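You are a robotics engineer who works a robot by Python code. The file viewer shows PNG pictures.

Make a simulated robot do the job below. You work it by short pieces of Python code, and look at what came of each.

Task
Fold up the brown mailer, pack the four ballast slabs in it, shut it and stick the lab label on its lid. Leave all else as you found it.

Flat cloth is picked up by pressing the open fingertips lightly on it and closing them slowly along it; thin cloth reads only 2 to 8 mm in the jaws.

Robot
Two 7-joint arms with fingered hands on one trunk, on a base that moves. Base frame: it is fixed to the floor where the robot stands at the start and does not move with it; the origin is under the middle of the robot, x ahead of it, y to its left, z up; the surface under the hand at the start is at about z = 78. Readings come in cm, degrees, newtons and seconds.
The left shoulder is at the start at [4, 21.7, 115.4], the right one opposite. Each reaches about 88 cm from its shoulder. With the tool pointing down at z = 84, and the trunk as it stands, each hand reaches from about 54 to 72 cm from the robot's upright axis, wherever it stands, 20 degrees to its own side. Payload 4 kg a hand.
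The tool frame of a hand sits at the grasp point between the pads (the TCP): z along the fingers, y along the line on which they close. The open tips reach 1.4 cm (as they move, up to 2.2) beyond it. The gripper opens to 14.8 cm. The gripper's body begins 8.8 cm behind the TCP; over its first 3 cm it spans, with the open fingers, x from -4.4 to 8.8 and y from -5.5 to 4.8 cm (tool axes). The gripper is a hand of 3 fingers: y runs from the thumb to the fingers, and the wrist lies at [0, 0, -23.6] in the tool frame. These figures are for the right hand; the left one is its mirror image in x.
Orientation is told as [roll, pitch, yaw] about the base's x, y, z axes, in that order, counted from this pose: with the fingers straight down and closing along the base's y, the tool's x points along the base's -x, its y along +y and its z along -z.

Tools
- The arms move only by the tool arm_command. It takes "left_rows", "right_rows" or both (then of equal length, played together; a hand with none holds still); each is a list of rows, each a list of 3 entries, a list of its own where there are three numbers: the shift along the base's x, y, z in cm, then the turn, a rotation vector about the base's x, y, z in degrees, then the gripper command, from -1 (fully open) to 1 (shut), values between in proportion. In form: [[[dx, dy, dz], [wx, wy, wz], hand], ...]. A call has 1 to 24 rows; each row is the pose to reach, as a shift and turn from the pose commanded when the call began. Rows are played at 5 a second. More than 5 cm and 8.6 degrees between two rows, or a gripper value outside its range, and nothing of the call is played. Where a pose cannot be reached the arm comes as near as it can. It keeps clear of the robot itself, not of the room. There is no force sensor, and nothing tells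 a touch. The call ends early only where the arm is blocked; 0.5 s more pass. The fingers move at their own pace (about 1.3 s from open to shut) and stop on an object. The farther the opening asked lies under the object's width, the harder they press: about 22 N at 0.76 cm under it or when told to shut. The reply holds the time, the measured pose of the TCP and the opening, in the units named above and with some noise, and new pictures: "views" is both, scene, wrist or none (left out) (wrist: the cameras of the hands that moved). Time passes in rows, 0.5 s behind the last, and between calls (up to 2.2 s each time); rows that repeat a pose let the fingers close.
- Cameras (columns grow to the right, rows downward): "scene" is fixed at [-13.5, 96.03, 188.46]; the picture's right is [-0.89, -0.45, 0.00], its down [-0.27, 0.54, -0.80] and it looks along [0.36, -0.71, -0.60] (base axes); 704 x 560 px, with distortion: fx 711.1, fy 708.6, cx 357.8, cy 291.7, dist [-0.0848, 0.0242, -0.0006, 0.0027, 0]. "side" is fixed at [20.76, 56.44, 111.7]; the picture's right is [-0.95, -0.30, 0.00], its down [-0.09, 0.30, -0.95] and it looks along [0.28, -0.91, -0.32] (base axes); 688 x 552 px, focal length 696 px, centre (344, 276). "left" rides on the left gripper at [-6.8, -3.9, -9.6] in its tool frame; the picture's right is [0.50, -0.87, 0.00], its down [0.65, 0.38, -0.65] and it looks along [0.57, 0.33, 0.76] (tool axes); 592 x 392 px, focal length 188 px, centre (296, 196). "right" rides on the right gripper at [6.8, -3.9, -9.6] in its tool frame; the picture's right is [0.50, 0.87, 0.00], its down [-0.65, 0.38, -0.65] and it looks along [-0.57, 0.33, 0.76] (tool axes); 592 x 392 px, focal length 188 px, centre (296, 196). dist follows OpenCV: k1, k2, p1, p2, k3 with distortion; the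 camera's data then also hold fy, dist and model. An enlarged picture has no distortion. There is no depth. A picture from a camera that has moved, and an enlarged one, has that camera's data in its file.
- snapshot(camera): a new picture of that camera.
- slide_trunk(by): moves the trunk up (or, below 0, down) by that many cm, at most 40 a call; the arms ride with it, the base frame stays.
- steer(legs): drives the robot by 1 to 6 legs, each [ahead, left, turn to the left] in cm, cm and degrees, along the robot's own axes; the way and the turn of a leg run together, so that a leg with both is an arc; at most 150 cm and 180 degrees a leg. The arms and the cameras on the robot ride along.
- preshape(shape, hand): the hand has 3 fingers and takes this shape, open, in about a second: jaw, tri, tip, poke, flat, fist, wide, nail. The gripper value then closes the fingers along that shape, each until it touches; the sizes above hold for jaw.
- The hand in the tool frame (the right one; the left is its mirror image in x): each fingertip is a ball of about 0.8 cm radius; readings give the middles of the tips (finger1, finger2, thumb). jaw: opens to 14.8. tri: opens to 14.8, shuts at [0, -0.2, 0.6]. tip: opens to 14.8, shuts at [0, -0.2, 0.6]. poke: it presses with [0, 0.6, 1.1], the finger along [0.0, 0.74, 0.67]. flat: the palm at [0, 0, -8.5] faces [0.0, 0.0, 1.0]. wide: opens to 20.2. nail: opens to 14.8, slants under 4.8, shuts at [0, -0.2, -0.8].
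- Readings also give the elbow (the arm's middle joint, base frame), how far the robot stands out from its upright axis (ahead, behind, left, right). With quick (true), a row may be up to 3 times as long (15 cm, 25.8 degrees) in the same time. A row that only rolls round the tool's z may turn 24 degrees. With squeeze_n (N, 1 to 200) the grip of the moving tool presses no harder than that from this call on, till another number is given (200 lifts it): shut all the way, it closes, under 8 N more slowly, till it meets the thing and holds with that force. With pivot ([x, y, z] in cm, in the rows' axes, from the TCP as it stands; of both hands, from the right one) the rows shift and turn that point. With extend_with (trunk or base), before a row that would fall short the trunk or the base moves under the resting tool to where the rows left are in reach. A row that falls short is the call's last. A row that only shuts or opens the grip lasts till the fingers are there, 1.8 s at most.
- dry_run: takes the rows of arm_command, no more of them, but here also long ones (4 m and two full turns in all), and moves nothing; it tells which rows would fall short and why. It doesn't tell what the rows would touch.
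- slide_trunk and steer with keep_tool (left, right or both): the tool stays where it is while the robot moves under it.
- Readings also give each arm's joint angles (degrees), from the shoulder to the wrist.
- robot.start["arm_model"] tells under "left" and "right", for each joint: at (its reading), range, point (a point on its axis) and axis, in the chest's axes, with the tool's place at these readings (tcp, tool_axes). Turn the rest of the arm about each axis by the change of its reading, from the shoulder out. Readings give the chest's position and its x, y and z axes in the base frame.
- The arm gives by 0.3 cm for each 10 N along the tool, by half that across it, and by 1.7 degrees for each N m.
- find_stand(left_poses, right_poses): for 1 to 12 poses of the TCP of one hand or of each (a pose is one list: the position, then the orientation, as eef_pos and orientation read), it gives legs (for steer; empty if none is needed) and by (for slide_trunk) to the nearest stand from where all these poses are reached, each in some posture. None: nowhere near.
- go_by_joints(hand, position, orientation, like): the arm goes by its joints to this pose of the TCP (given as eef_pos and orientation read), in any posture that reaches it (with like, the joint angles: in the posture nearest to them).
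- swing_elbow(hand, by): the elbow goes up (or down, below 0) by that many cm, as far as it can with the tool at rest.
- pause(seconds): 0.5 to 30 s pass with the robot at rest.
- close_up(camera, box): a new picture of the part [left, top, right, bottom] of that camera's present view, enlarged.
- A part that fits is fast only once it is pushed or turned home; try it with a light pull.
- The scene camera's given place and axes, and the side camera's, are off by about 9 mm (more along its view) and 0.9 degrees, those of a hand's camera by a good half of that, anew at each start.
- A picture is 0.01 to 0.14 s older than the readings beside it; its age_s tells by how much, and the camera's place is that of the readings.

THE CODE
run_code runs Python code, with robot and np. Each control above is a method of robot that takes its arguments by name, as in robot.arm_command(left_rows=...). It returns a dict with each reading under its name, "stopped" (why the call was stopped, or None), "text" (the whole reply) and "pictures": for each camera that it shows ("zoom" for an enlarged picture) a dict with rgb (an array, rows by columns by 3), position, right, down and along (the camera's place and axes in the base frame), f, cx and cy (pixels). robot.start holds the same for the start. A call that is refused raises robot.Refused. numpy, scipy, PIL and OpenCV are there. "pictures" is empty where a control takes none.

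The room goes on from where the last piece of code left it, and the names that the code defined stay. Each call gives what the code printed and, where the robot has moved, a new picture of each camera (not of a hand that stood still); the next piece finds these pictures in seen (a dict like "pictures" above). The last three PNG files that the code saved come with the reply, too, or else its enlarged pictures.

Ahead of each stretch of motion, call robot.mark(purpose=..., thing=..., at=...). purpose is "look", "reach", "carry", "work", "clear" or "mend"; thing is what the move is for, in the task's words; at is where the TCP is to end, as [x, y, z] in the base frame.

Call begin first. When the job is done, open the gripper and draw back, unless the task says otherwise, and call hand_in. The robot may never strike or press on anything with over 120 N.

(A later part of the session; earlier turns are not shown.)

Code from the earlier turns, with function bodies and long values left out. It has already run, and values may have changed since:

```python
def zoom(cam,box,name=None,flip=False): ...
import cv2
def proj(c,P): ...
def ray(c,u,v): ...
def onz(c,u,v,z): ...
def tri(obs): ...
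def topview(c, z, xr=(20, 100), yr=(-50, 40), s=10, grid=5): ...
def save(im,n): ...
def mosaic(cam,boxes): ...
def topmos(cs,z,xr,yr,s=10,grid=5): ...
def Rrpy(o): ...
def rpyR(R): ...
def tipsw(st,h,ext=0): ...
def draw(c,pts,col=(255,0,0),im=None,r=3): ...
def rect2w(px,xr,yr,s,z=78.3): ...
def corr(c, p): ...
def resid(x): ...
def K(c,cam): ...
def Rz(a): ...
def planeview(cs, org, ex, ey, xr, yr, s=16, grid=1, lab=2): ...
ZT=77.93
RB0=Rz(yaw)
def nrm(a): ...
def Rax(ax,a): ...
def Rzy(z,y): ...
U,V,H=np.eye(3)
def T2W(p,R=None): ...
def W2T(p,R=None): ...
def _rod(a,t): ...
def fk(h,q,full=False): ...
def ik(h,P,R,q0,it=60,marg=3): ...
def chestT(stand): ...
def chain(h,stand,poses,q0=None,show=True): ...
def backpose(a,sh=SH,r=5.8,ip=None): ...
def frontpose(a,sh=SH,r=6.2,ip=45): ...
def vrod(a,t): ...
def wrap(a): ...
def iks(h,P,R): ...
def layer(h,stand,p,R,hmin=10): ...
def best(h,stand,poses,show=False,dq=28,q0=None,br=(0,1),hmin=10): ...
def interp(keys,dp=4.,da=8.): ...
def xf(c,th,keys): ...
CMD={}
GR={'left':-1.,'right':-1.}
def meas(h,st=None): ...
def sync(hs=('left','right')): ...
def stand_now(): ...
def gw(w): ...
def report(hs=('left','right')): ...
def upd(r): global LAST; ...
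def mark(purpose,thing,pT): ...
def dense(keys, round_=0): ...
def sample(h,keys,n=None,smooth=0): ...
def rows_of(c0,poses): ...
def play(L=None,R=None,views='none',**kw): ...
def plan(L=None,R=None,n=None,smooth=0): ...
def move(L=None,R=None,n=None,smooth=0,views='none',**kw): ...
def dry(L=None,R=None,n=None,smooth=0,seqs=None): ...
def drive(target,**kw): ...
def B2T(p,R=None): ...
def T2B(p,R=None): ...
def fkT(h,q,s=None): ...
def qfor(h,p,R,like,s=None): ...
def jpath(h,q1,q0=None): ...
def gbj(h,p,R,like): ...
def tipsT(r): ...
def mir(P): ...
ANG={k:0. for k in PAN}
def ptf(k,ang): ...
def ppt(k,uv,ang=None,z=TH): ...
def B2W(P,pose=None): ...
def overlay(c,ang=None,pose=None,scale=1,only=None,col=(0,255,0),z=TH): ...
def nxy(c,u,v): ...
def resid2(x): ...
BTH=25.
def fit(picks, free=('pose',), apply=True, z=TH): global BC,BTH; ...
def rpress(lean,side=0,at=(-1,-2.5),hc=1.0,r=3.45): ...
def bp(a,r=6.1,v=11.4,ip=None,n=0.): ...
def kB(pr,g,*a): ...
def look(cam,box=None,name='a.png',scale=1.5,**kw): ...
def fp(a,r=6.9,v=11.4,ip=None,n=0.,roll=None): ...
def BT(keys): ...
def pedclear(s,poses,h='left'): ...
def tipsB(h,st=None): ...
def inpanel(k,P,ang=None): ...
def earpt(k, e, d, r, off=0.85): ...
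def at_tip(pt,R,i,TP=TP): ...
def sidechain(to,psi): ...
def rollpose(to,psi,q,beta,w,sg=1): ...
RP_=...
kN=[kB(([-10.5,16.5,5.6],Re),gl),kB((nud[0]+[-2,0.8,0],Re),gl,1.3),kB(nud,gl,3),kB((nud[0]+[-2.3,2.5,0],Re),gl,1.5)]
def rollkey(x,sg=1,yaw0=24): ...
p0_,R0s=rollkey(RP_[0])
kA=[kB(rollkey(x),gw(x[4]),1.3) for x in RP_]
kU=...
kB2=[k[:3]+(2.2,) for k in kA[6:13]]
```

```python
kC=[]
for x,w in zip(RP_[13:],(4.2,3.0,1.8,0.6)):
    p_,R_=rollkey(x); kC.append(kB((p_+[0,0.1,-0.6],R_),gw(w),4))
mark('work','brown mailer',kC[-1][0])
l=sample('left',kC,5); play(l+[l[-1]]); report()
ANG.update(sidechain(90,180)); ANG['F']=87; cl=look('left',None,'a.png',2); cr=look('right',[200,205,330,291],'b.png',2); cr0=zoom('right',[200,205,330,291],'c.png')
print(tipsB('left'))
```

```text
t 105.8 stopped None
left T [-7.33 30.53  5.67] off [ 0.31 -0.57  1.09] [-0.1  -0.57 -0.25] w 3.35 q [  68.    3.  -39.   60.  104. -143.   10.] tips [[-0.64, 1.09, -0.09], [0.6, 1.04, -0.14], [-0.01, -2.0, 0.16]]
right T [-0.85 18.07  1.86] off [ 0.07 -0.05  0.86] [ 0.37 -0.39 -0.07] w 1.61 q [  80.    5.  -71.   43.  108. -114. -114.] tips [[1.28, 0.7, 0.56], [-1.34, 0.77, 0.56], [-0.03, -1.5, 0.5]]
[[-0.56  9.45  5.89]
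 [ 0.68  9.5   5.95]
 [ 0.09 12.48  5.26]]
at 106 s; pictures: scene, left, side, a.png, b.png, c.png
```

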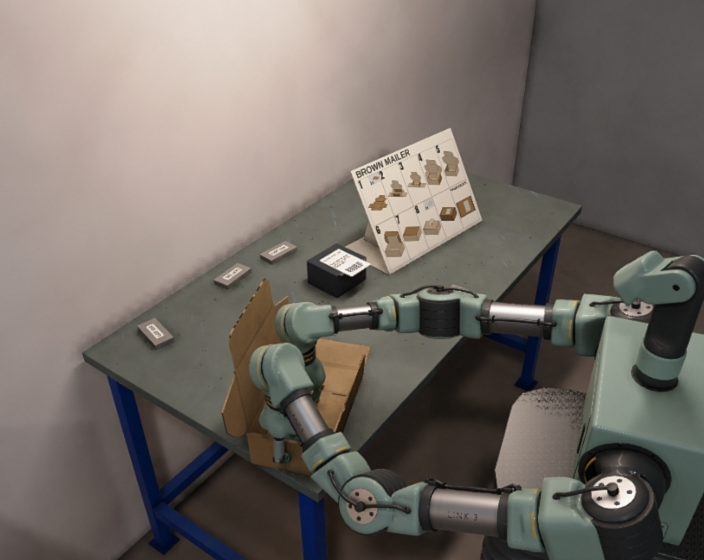

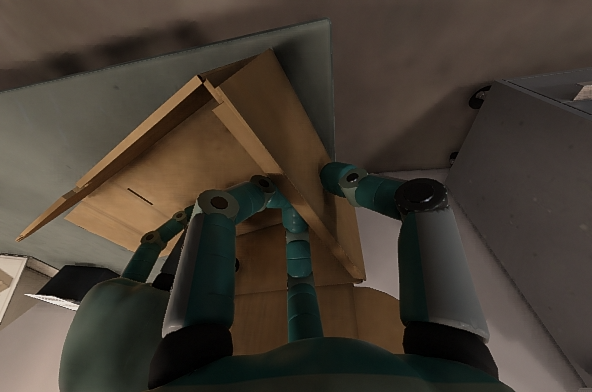

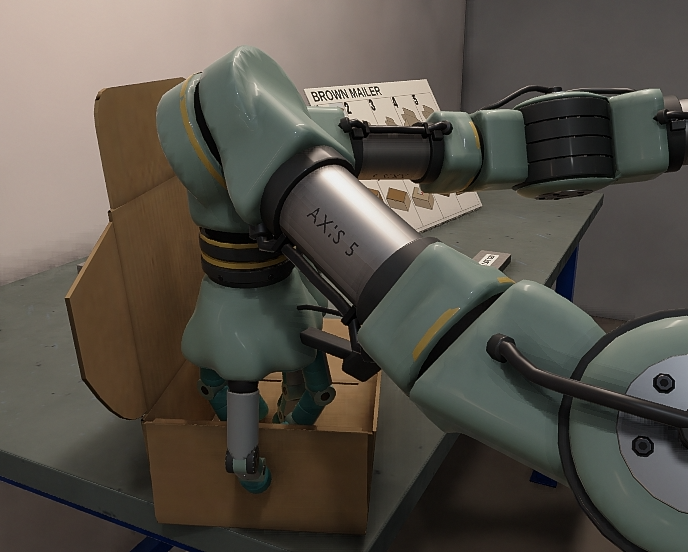

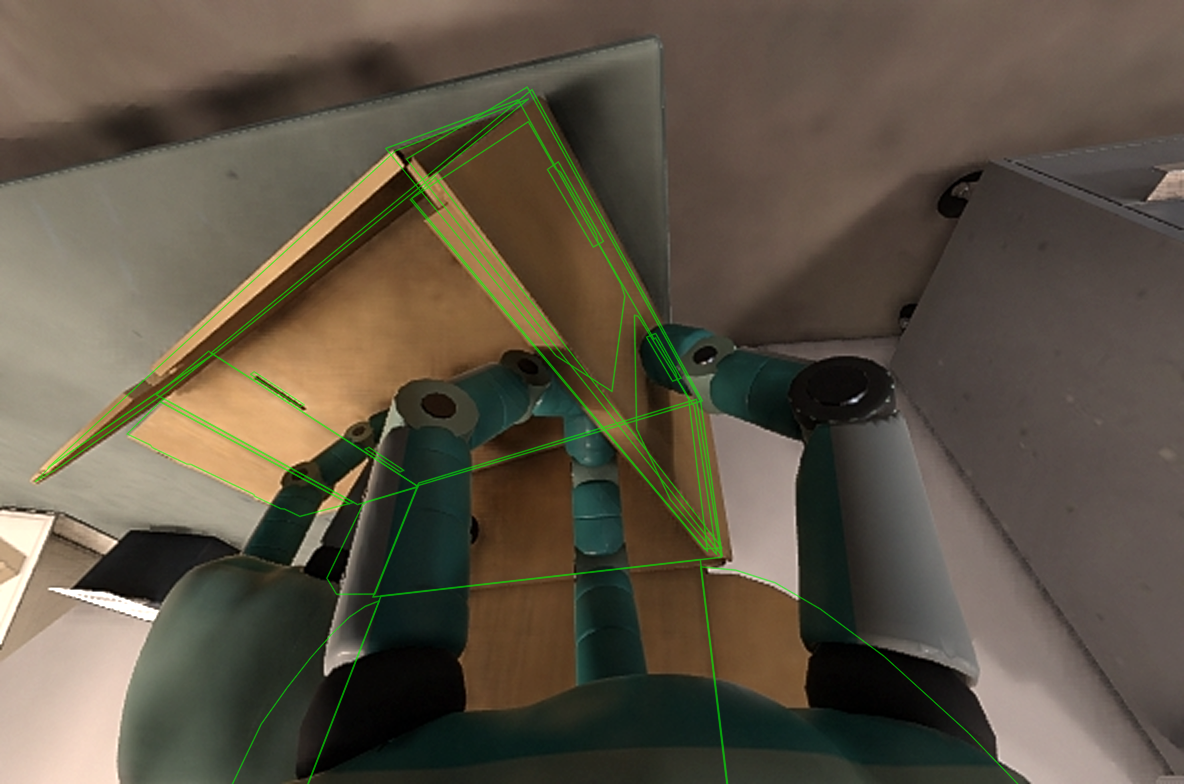

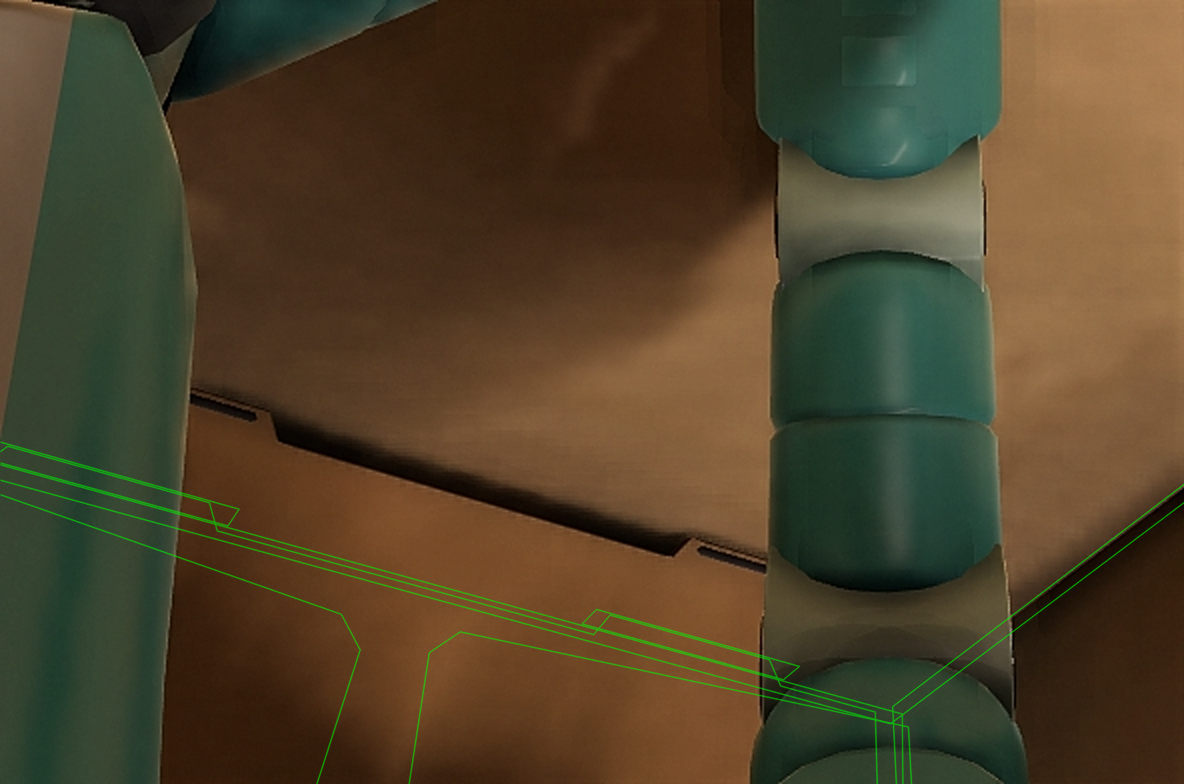

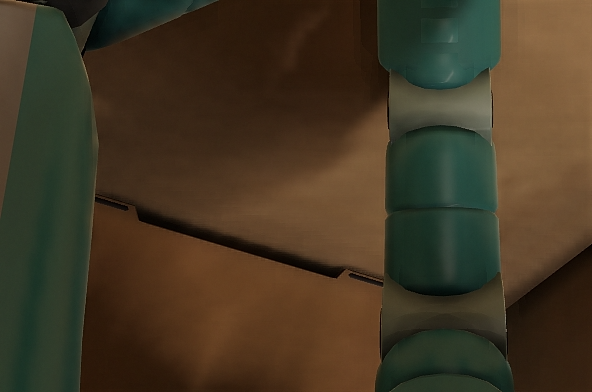

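```python
c_=K(cr0,'right')
print([T2B(W2T(onz(c_,u,v,ZT+0.3))) for u,v in((128,206),(347,270))],T2B(meas('left')[0]),T2B(CMD['left'][0]))
pB,RB_=T2B(*CMD['left'])
mark('mend','brown mailer',B2T([0,10.95,6.05]))
move([kB(([0,10.85,5.5],RB_),gw(0.6)),kB(([0,10.95,6.05],RB_),gw(0.6))],n=3); report()
cl=look('left',None,'a.png',2); cr=look('right',[200,205,330,291],'b.png',2)
print(tipsB('left'))
```

```text
[array([2.95, 8.69, 0.3 ]), array([-2.79,  8.61,  0.3 ])] [ 0.09 10.52  5.67] [ 0.   11.16  4.58]
t 107.0 stopped None
left T [-7.42 30.6   5.82] off [ 0.15 -0.3  -0.23] [-0.09 -0.04 -0.15] w 2.85 q [  69.    3.  -40.   60.  106. -144.   12.] tips [[-0.55, 1.14, 0.01], [0.66, 1.08, -0.03], [-0.03, -1.91, 0.38]]
right T [-0.75 18.1   1.87] off [ 0.17 -0.01  0.87] [ 0.24 -0.33  0.13] w 1.61 q [  80.    6.  -71.   43.  108. -115. -114.] tips [[1.26, 0.86, 0.67], [-1.31, 0.93, 0.58], [-0.03, -1.5, 0.5]]
[[-0.53  9.49  5.95]
 [ 0.68  9.55  5.98]
 [ 0.   12.46  5.21]]
at 107 s; pictures: scene, left, side, a.png, b.png
```

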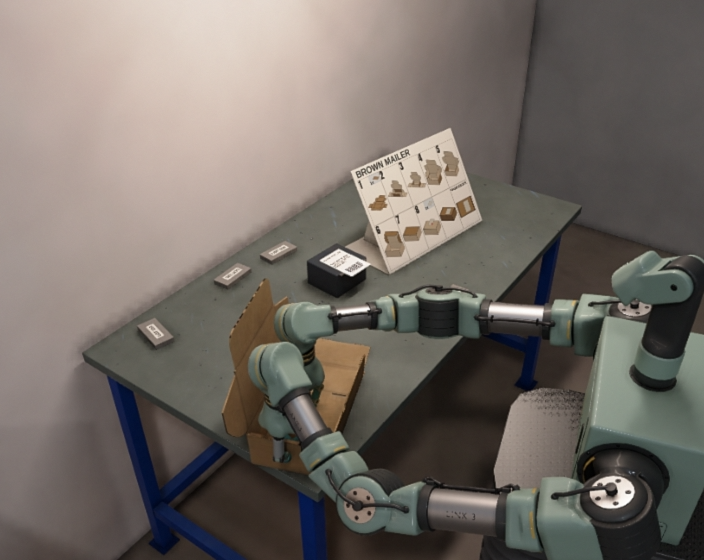

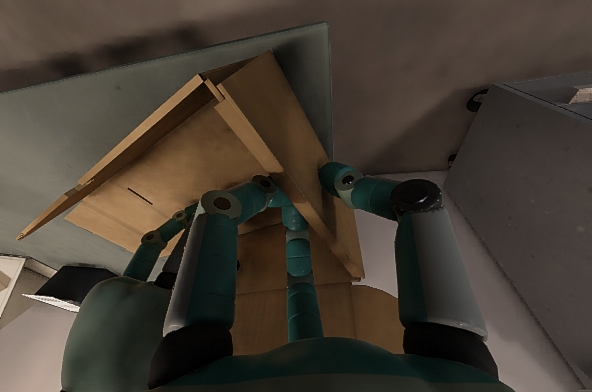

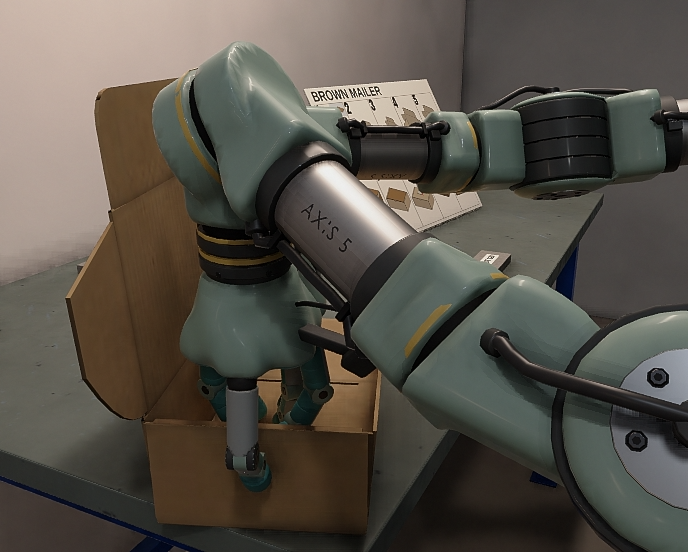

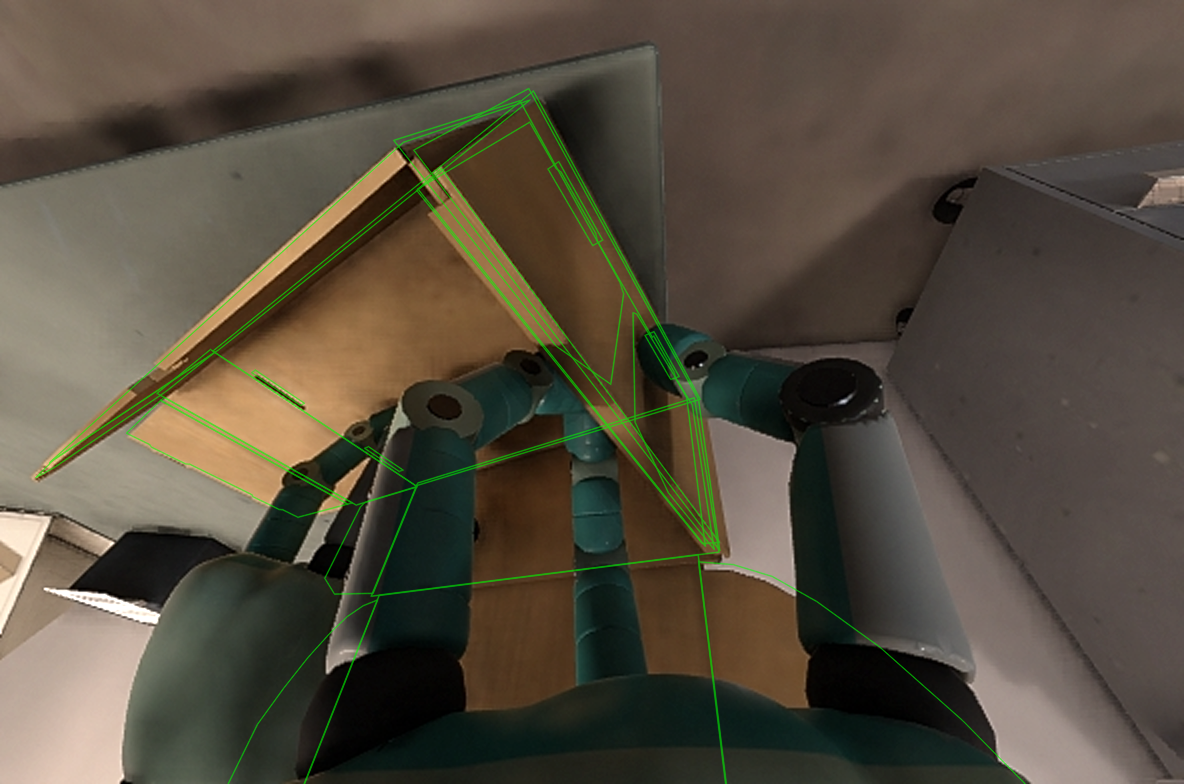

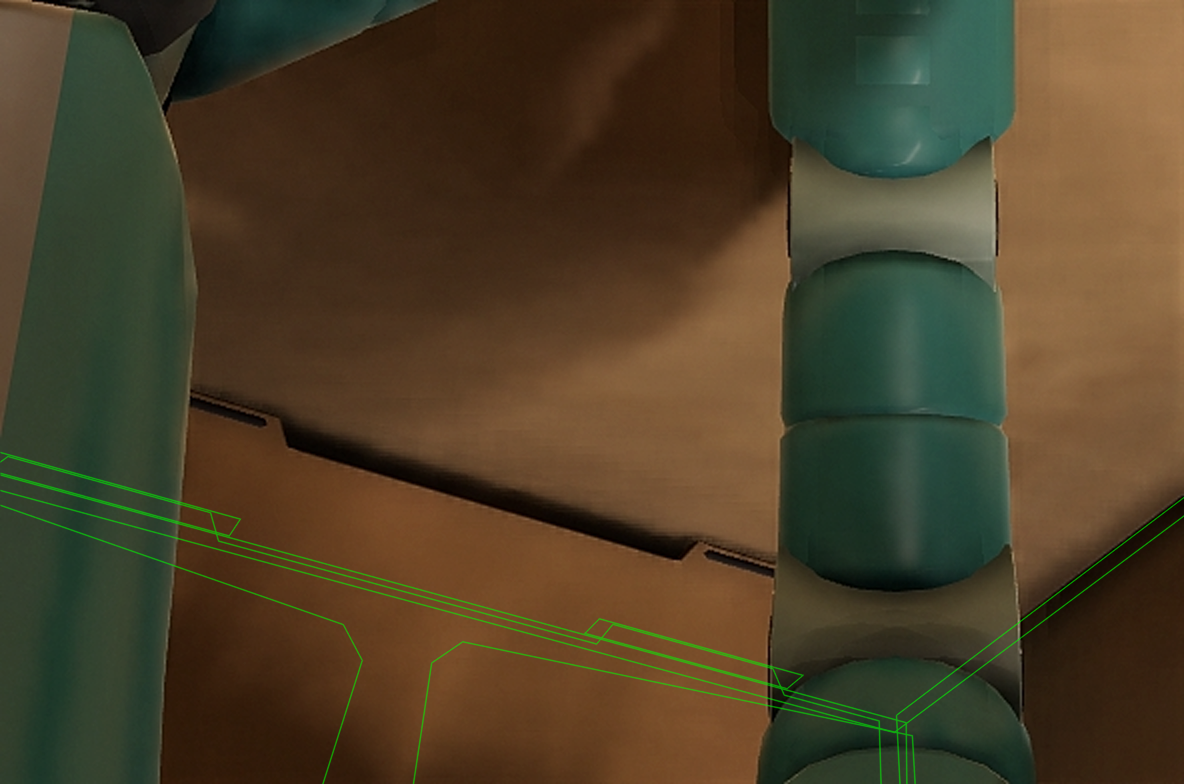

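```python
z1=zoom('left',[175,55,275,121],'a.png'); z2=zoom('right',[205,235,305,301]); z3=zoom('side',[120,380,240,476],'c.png')
save(np.clip(cv2.resize(z2['rgb'],None,fx=2,fy=2,interpolation=cv2.INTER_CUBIC)*2.0,0,255).astype(np.uint8),'b.png')
save(np.clip(cv2.resize(z1['rgb'],None,fx=2,fy=2,interpolation=cv2.INTER_CUBIC)*1.4,0,255).astype(np.uint8),'a.png')
```

```text
at 107 s; pictures: c.png, b.png, a.png
```

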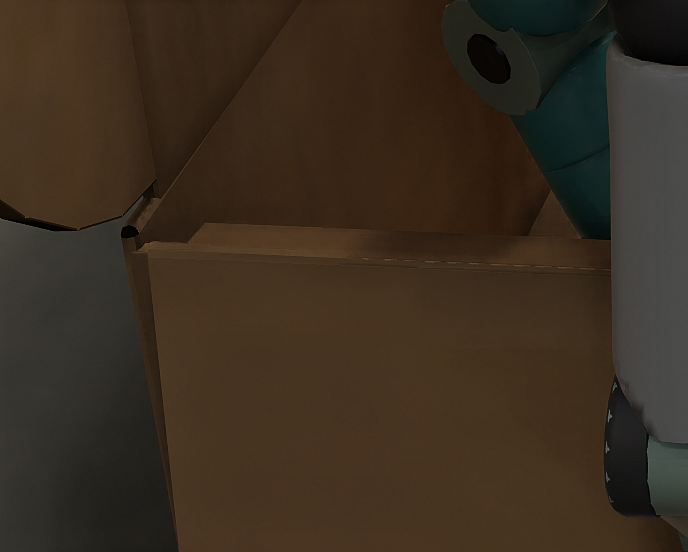

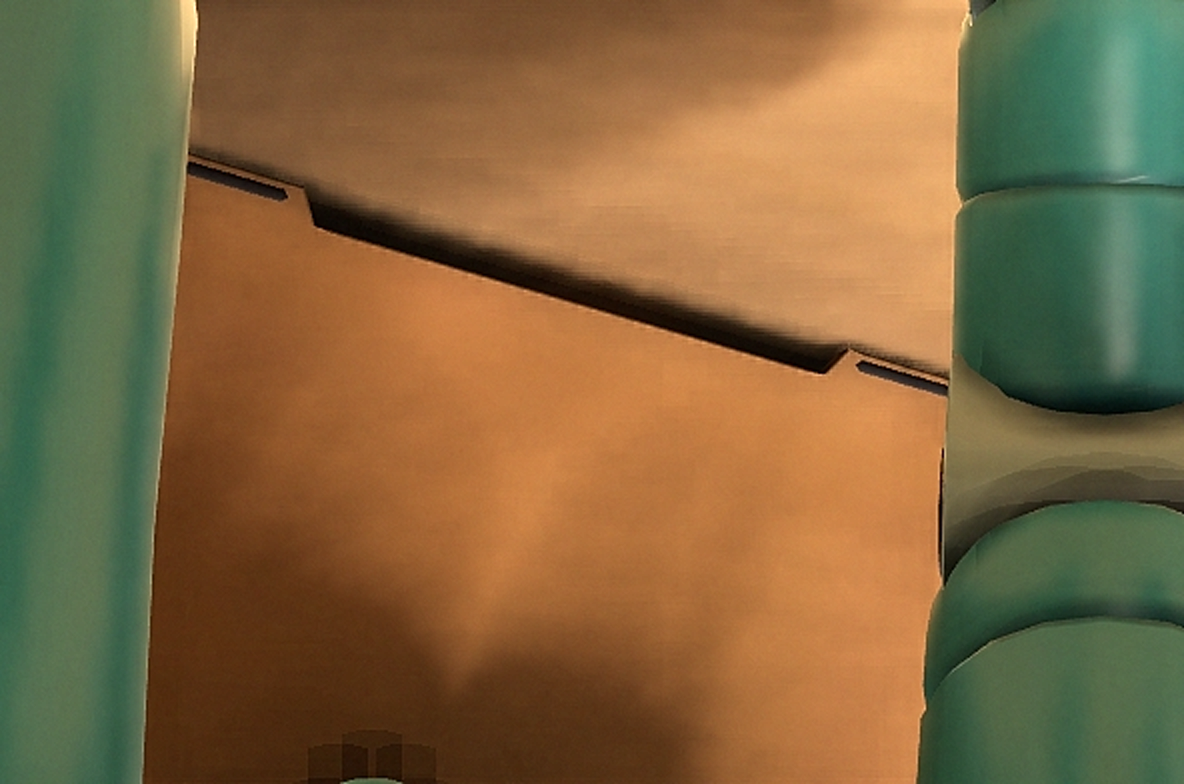

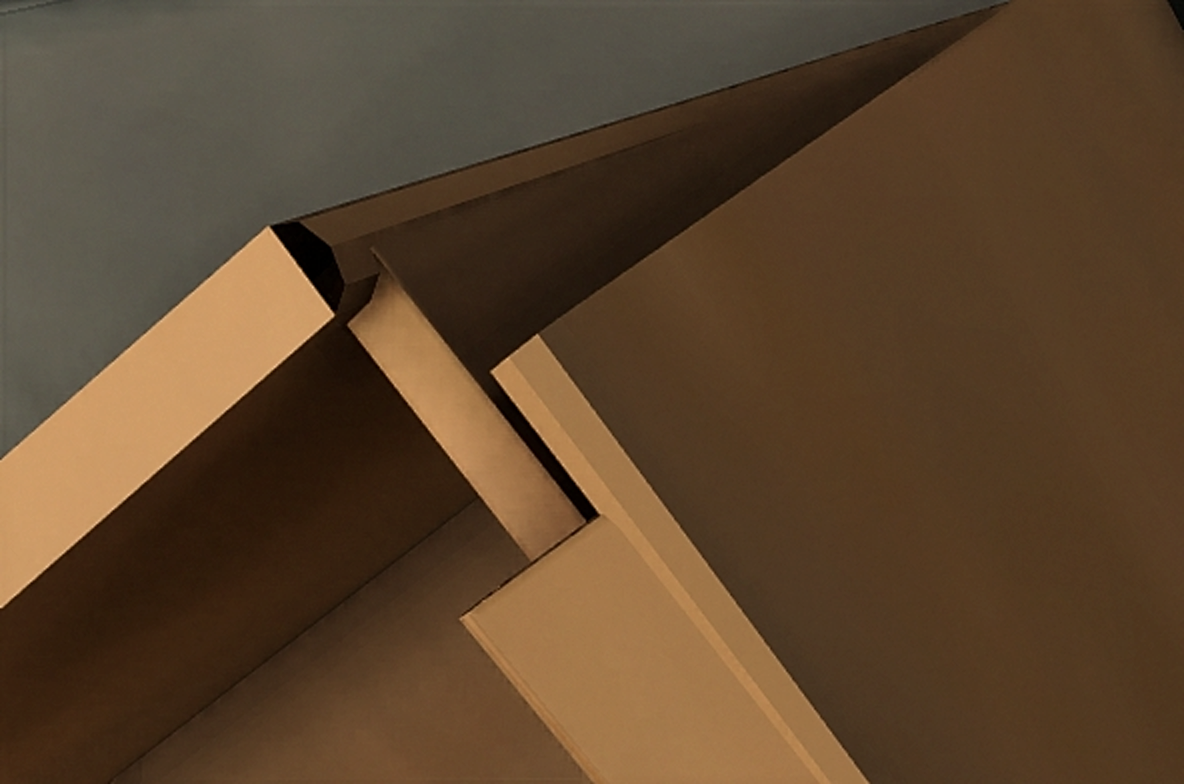

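```python
def flapkey(gam,q,w,beta=83,sg=1,hinge=(11.1,8.45)):
    g_=np.radians(gam); f=np.array([0,hinge[0]-q*np.sin(g_)-0.95*np.cos(g_),hinge[1]-q*np.cos(g_)+0.95*np.sin(g_)])
    b=np.radians(beta); z=-np.array([0,np.cos(b),np.sin(b)]); y=np.array([0,-np.sin(b),np.cos(b)]); r=(w+1.6)/2
    p=f-y*r/2-z*0.6; M=np.diag([1,sg,1]); print('tcp',p,'fingers',f[1:],'thumb',(f-y*1.5*r)[1:])
    return M@p,Rzy(M@z,M@y)
k1=flapkey(24,3.0,5.6); k2=flapkey(23,6.7,5.6)
mark('mend','brown mailer',B2T(k2[0]))
l=sample('left',[kB(k1,gw(5.6))],2); l=[(p_,R_,gw(5.6)) for p_,R_,_ in l]
CM=CMD['left']; CMD['left']=l[-1][:2]; GR['left']=gw(5.6); l+= [l[-1]]+sample('left',[kB(k2,gw(5.6))],4); CMD['left']=CM
play(l); report()
cl=look('left',None,'a.png',2); cr=look('right',[200,205,330,291],'b.png',2)
print(tipsB('left'))
```

```text
tcp [ 0.   10.87  6.47] fingers [9.01 6.1 ] thumb [14.37  5.44]
tcp [0.   9.47 3.03] fingers [7.61 2.65] thumb [12.97  2.  ]
t 109.7 stopped None
left T [-7.01 29.42  3.07] off [ 0.02 -0.1   0.04] [-0.09 -0.04 -0.15] w 5.48 q [  67.    1.  -39.   58.   98. -139.    6.] tips [[-2.98, 1.75, 0.68], [3.0, 1.78, 0.62], [-0.01, -3.57, 0.58]]
right T [-0.9  18.14  1.8 ] off [0.02 0.02 0.8 ] [ 0.24 -0.33  0.03] w 1.62 q [  80.    6.  -71.   43.  108. -115. -114.] tips [[1.26, 0.86, 0.67], [-1.41, 0.8, 0.63], [-0.03, -1.5, 0.5]]
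[[-3.01  7.56  2.61]
 [ 2.97  7.52  2.67]
 [-0.02 12.84  2.05]]
at 110 s; pictures: scene, left, side, a.png, b.png
```

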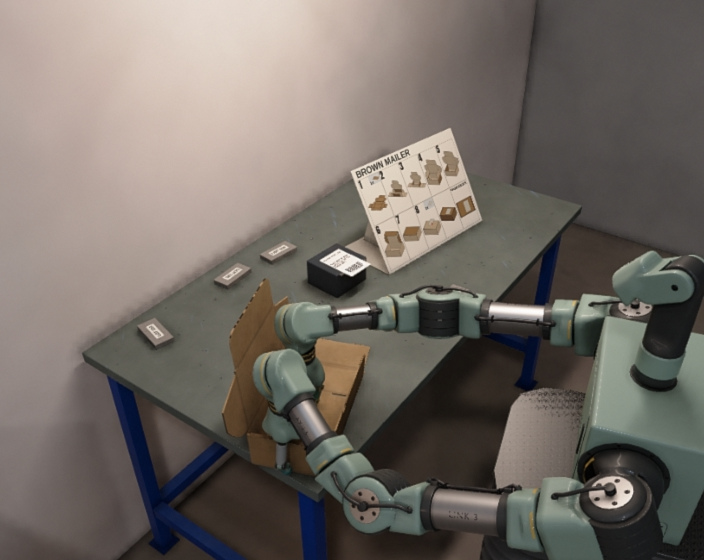

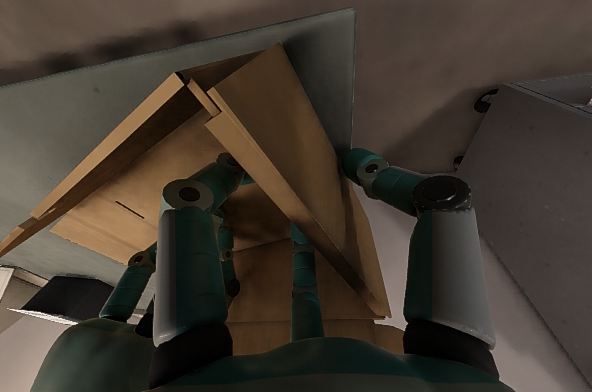

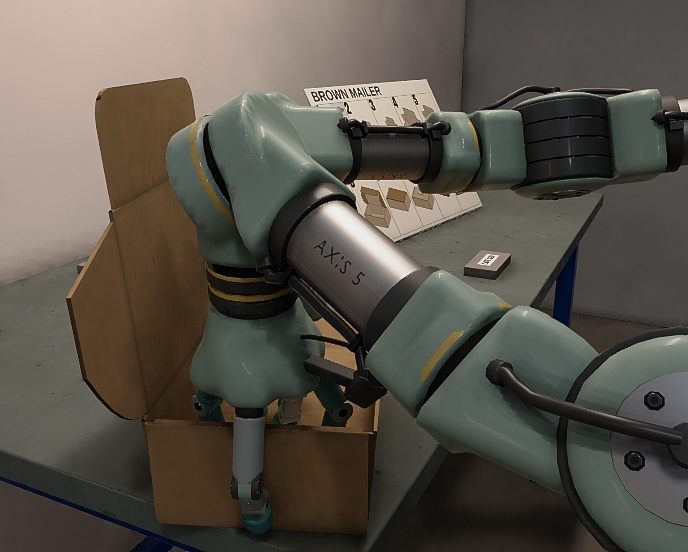

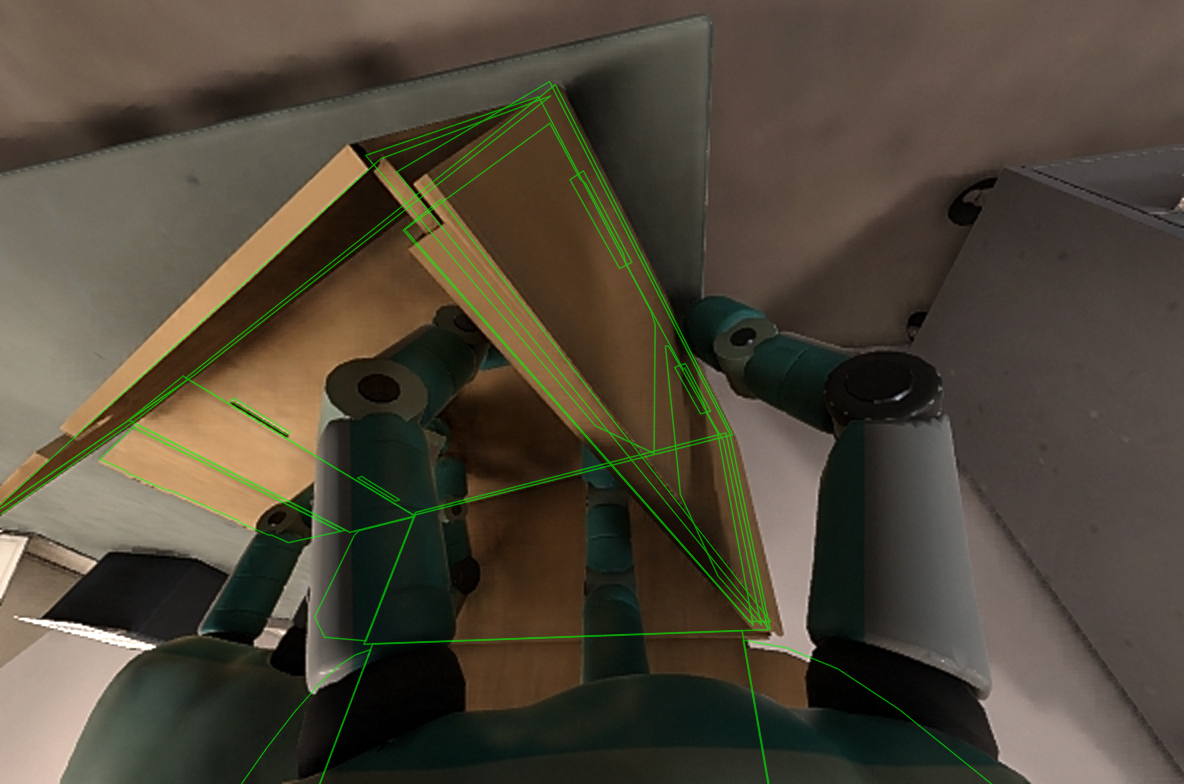

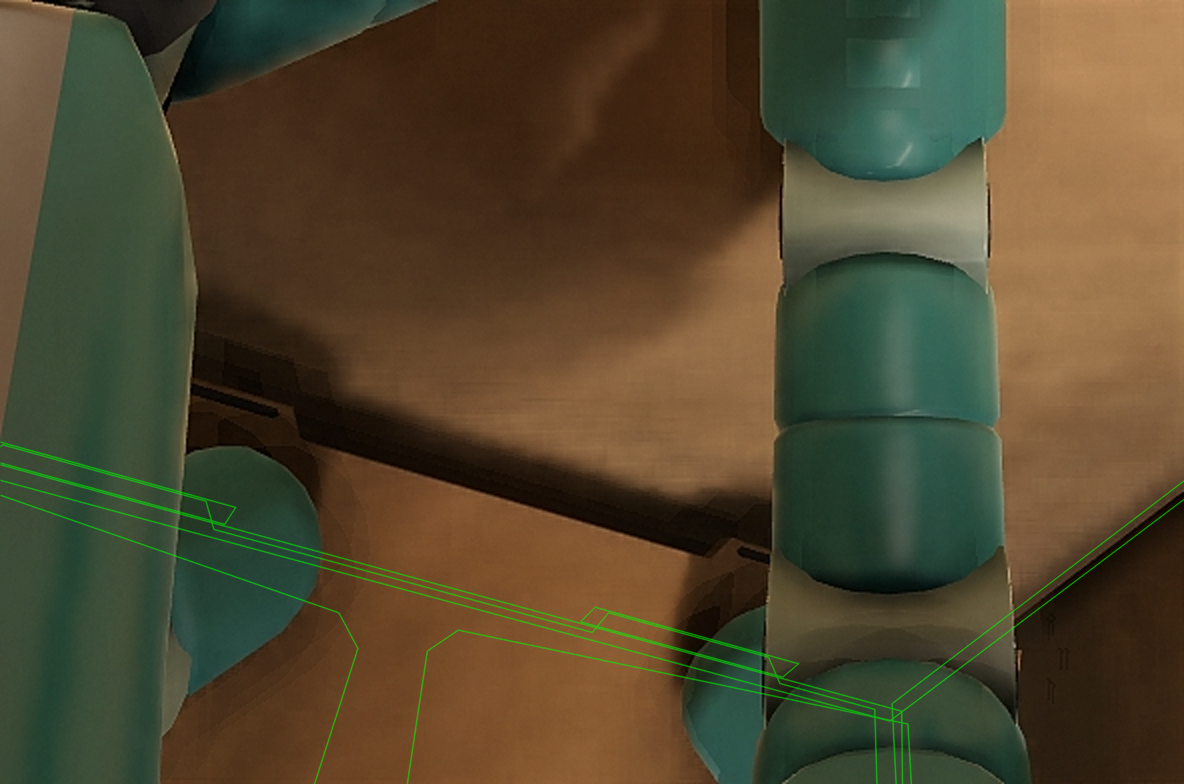

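```python
RB_=k2[1]
mark('work','brown mailer',B2T([0,10.9,2.8]))
l=sample('left',[kB(([0,10.9,2.8],RB_),gw(0.6))],5); play(l+[l[-1]]); report()
cl=look('left',None,'a.png',2); cr=look('right',[200,205,330,291],'b.png',2)
print(tipsB('left'))
```

```text
t 111.3 stopped None
left T [-7.48 30.38  3.18] off [ 0.06 -0.48  0.38] [-0.52 -0.31 -0.35] w 3.1 q [  66.    3.  -39.   61.  100. -139.    6.] tips [[-0.63, 1.38, 0.0], [0.71, 1.28, 0.02], [0.03, -2.09, 0.4]]
right T [-0.95 18.18  1.84] off [-0.03  0.07  0.84] [ 0.45 -0.04  0.03] w 1.49 q [  80.    6.  -71.   43.  108. -115. -114.] tips [[1.37, 0.75, 0.66], [-1.28, 0.81, 0.62], [-0.03, -1.5, 0.5]]
[[-0.75  9.07  3.36]
 [ 0.59  9.16  3.33]
 [-0.07 12.45  2.51]]
at 112 s; pictures: scene, left, side, a.png, b.png
```

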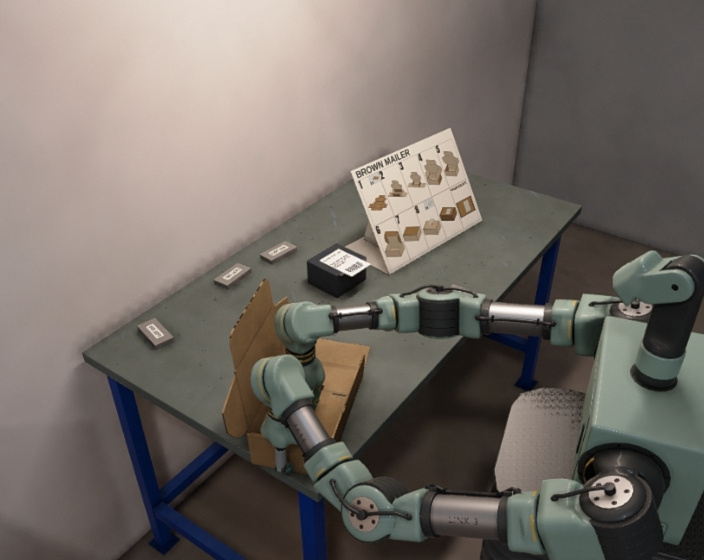

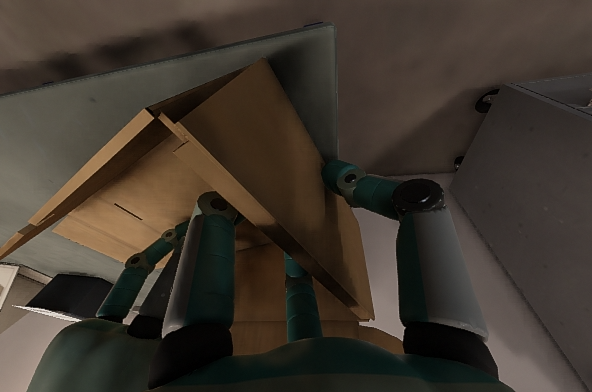

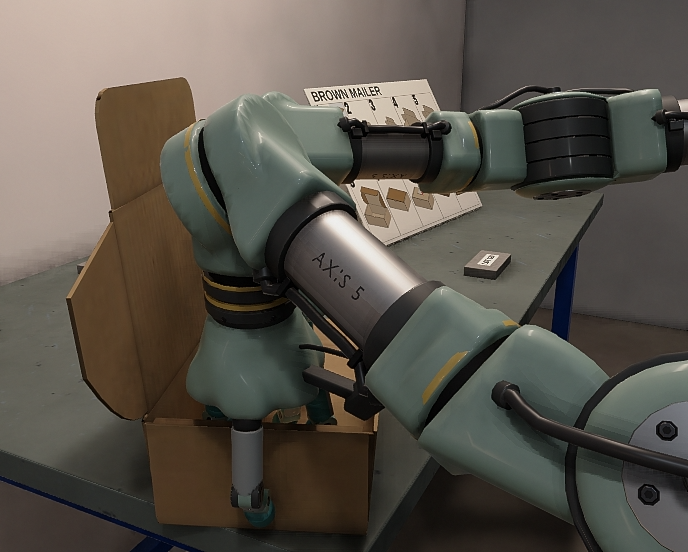

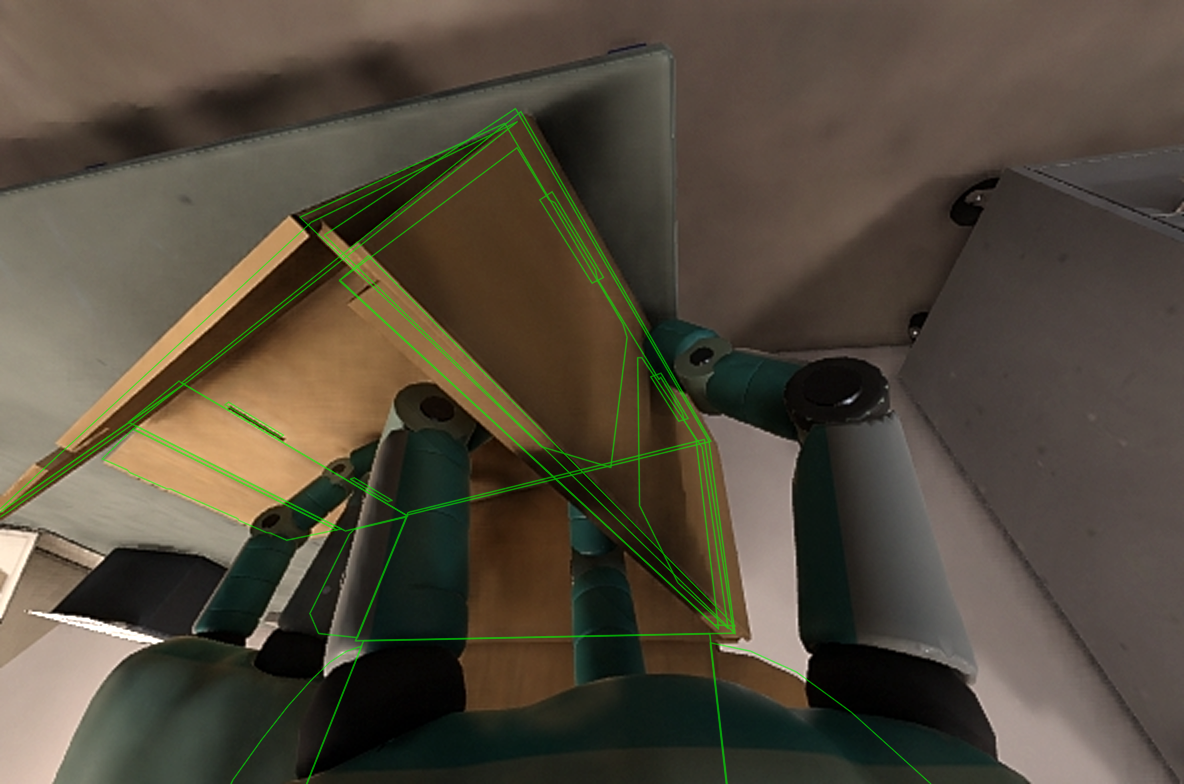

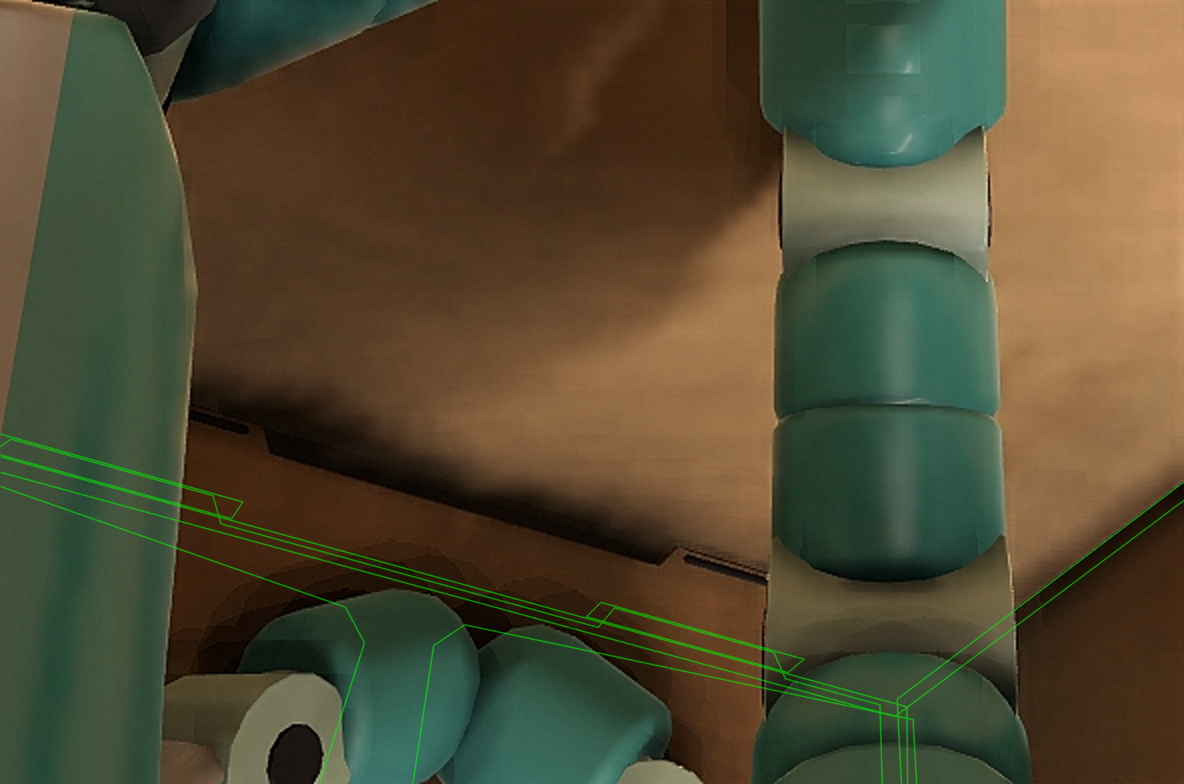

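```python
def onplaneB(c,px,axis,val,s=1):
    o=T2B(W2T(c['position'])); d=ray(c,px[0]/s,px[1]/s)@RB0@Rz(BTH)
    return o+d*(val-o[axis])/d[axis]
c1=K(z1,'left')
for n,px,u in(('spine outer',(597,515),-7.37),('spine inner',(461,618),-7.36),('outer top out',(538,335),-7.78),('outer top mid',(507,361),-7.78),('outer top in',(492,371),-7.78)): print(n,onplaneB(c1,px,0,u,2))
z4=zoom('left',[140,90,230,150]); save(np.clip(cv2.resize(z4['rgb'],None,fx=2,fy=2,interpolation=cv2.INTER_CUBIC)*1.6,0,255).astype(np.uint8),'a.png')
z5=zoom('left',[315,275,405,335]); save(np.clip(cv2.resize(z5['rgb'],None,fx=2,fy=2,interpolation=cv2.INTER_CUBIC)*1.8,0,255).astype(np.uint8),'b.png')
z6=zoom('right',[210,235,300,295]); save(np.clip(cv2.resize(z6['rgb'],None,fx=2,fy=2,interpolation=cv2.INTER_CUBIC)*2.5,0,255).astype(np.uint8),'c.png')
print([onplaneB(cr,px,2,0.3,2) for px in((262,428),(678,547))])
```

```text
spine outer [-7.37 18.77 21.11]
spine inner [-7.36 19.04 20.74]
outer top out [-7.78  5.18 -4.07]
outer top mid [-7.78  4.73 -4.22]
outer top in [-7.78  4.76 -3.86]
[array([2.78, 9.16, 0.3 ]), array([-2.71,  9.07,  0.3 ])]
at 112 s; pictures: a.png, b.png, c.png
```

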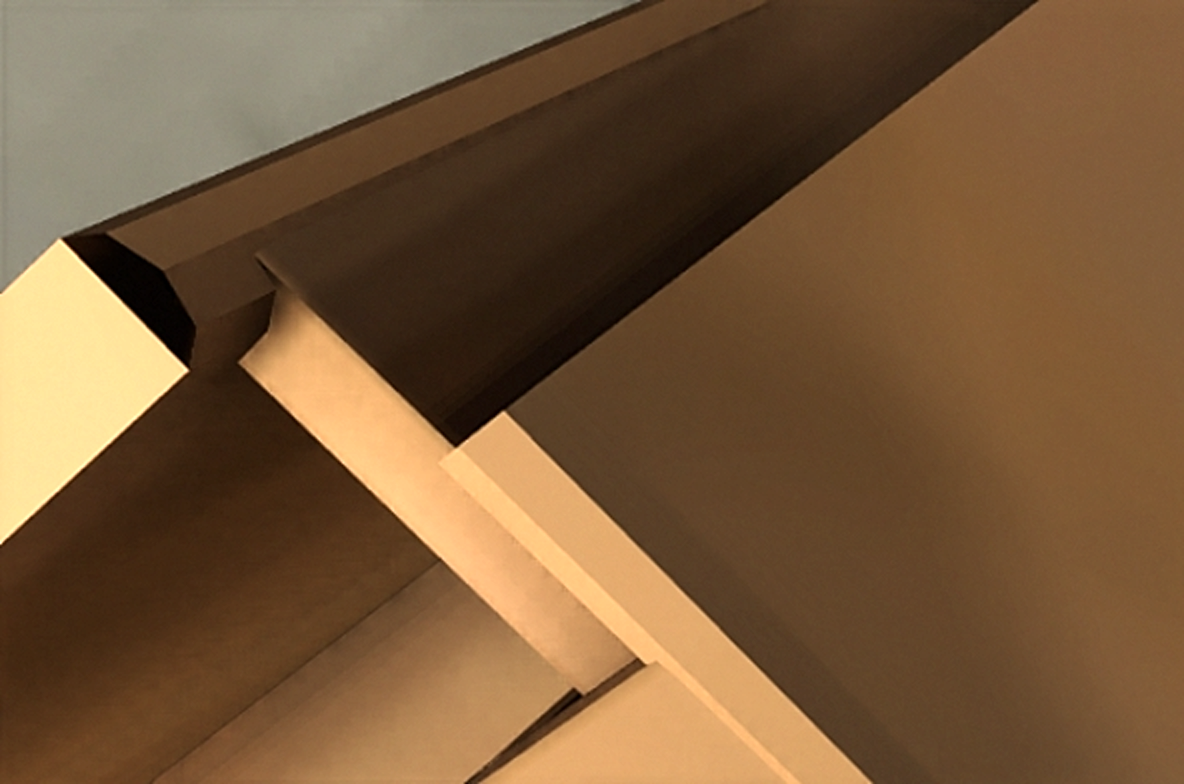

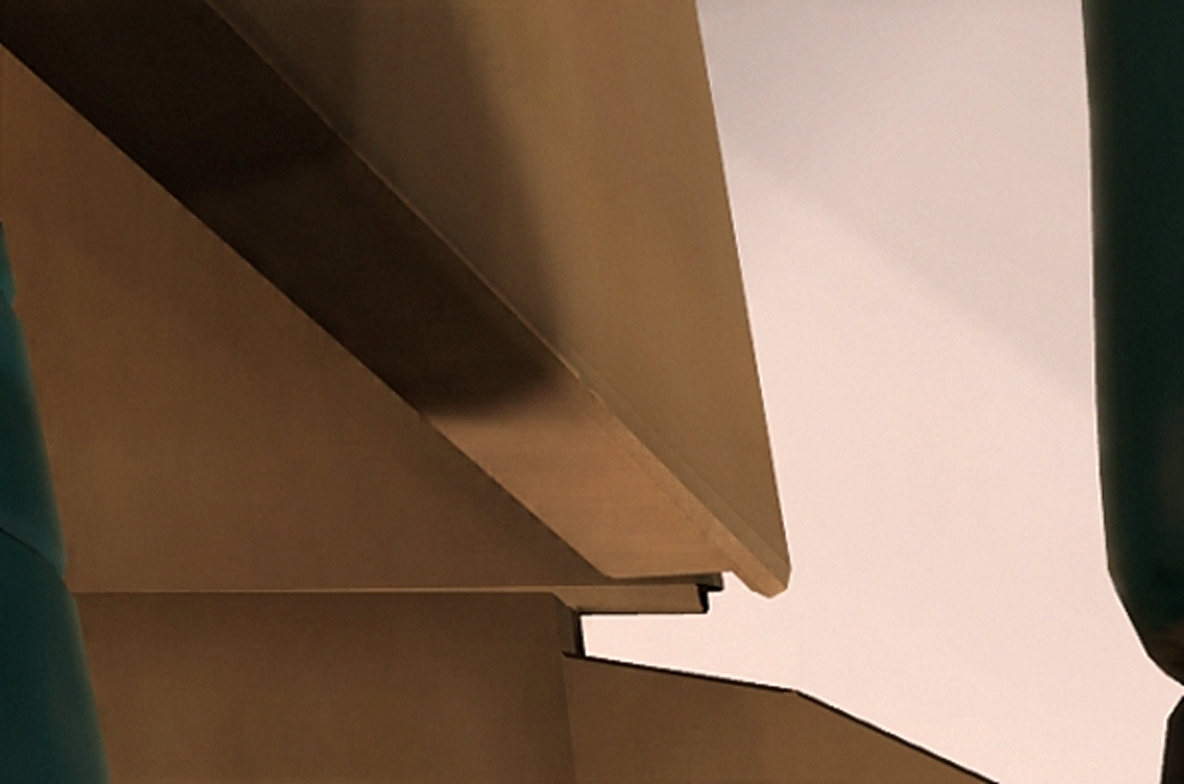

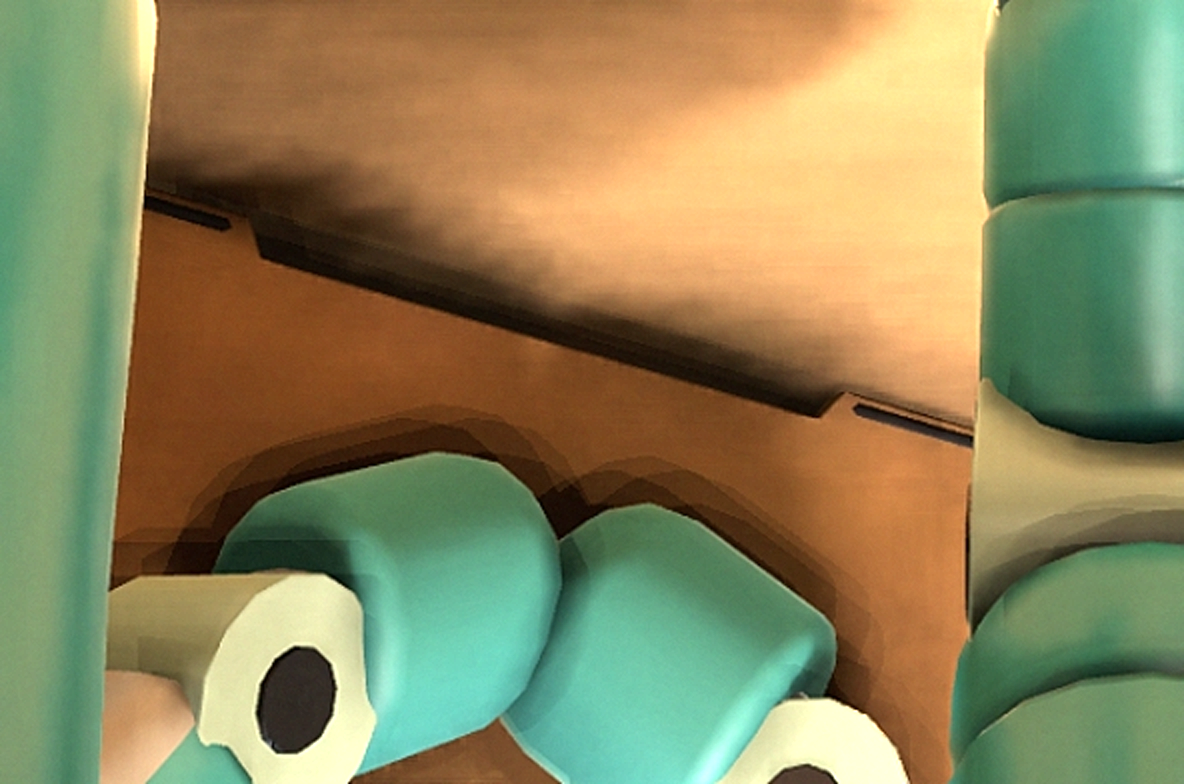

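```python
c5=K(z5,'left')
for n,px,u in(('spine outer',(733,571),7.37),('spine inner',(611,577),7.36),('outer top out',(790,585),7.78),('outer top mid',(775,597),7.78),('outer top in',(755,592),7.78),('back wall top end',(707,611),8.4)): print(n,onplaneB(c5,px,0,u,2))
print(onplaneB(cl,(711,441),0,7.78,2),onplaneB(cl,(520,110),2,0.17,2))
c3=K(z3,'side')
for n,px,u in(('spine inner',(205,223),7.36),('spine outer',(186,243),7.37),('outer top in',(150,242),7.78),('outer top out',(147,255),7.78)): print(n,onplaneB(c3,px,0,u),)
print('tri inner',[T2B(W2T(tri([(c3,205,223),(c5,611/2,577/2)])[0])),tri([(c3,205,223),(c5,611/2,577/2)])[1]])
print('tri outer',[T2B(W2T(tri([(c3,147,255),(c5,790/2,585/2)])[0])),tri([(c3,147,255),(c5,790/2,585/2)])[1]])
```

```text
spine outer [ 7.37 12.    8.75]
spine inner [ 7.36 11.38  8.77]
outer top out [ 7.78 12.18  8.71]
outer top mid [ 7.78 12.09  8.76]
outer top in [ 7.78 12.    8.74]
back wall top end [ 8.4  11.59  8.68]
[ 7.78 11.77  0.16] [-7.69 11.76  0.17]
spine inner [ 7.36 11.04  8.4 ]
spine outer [ 7.37 11.68  8.49]
outer top in [ 7.78 11.79  8.55]
outer top out [ 7.78 11.92  8.44]
tri inner [array([ 7.18, 11.47,  8.74]), [np.float64(0.07579596278004672), np.float64(0.07579596278007283)]]
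tri outer [array([ 7.64, 12.23,  8.7 ]), [np.float64(0.05441107041509643), np.float64(0.05441107041510026)]]
at 112 s; pictures: none, as the robot has not moved
```

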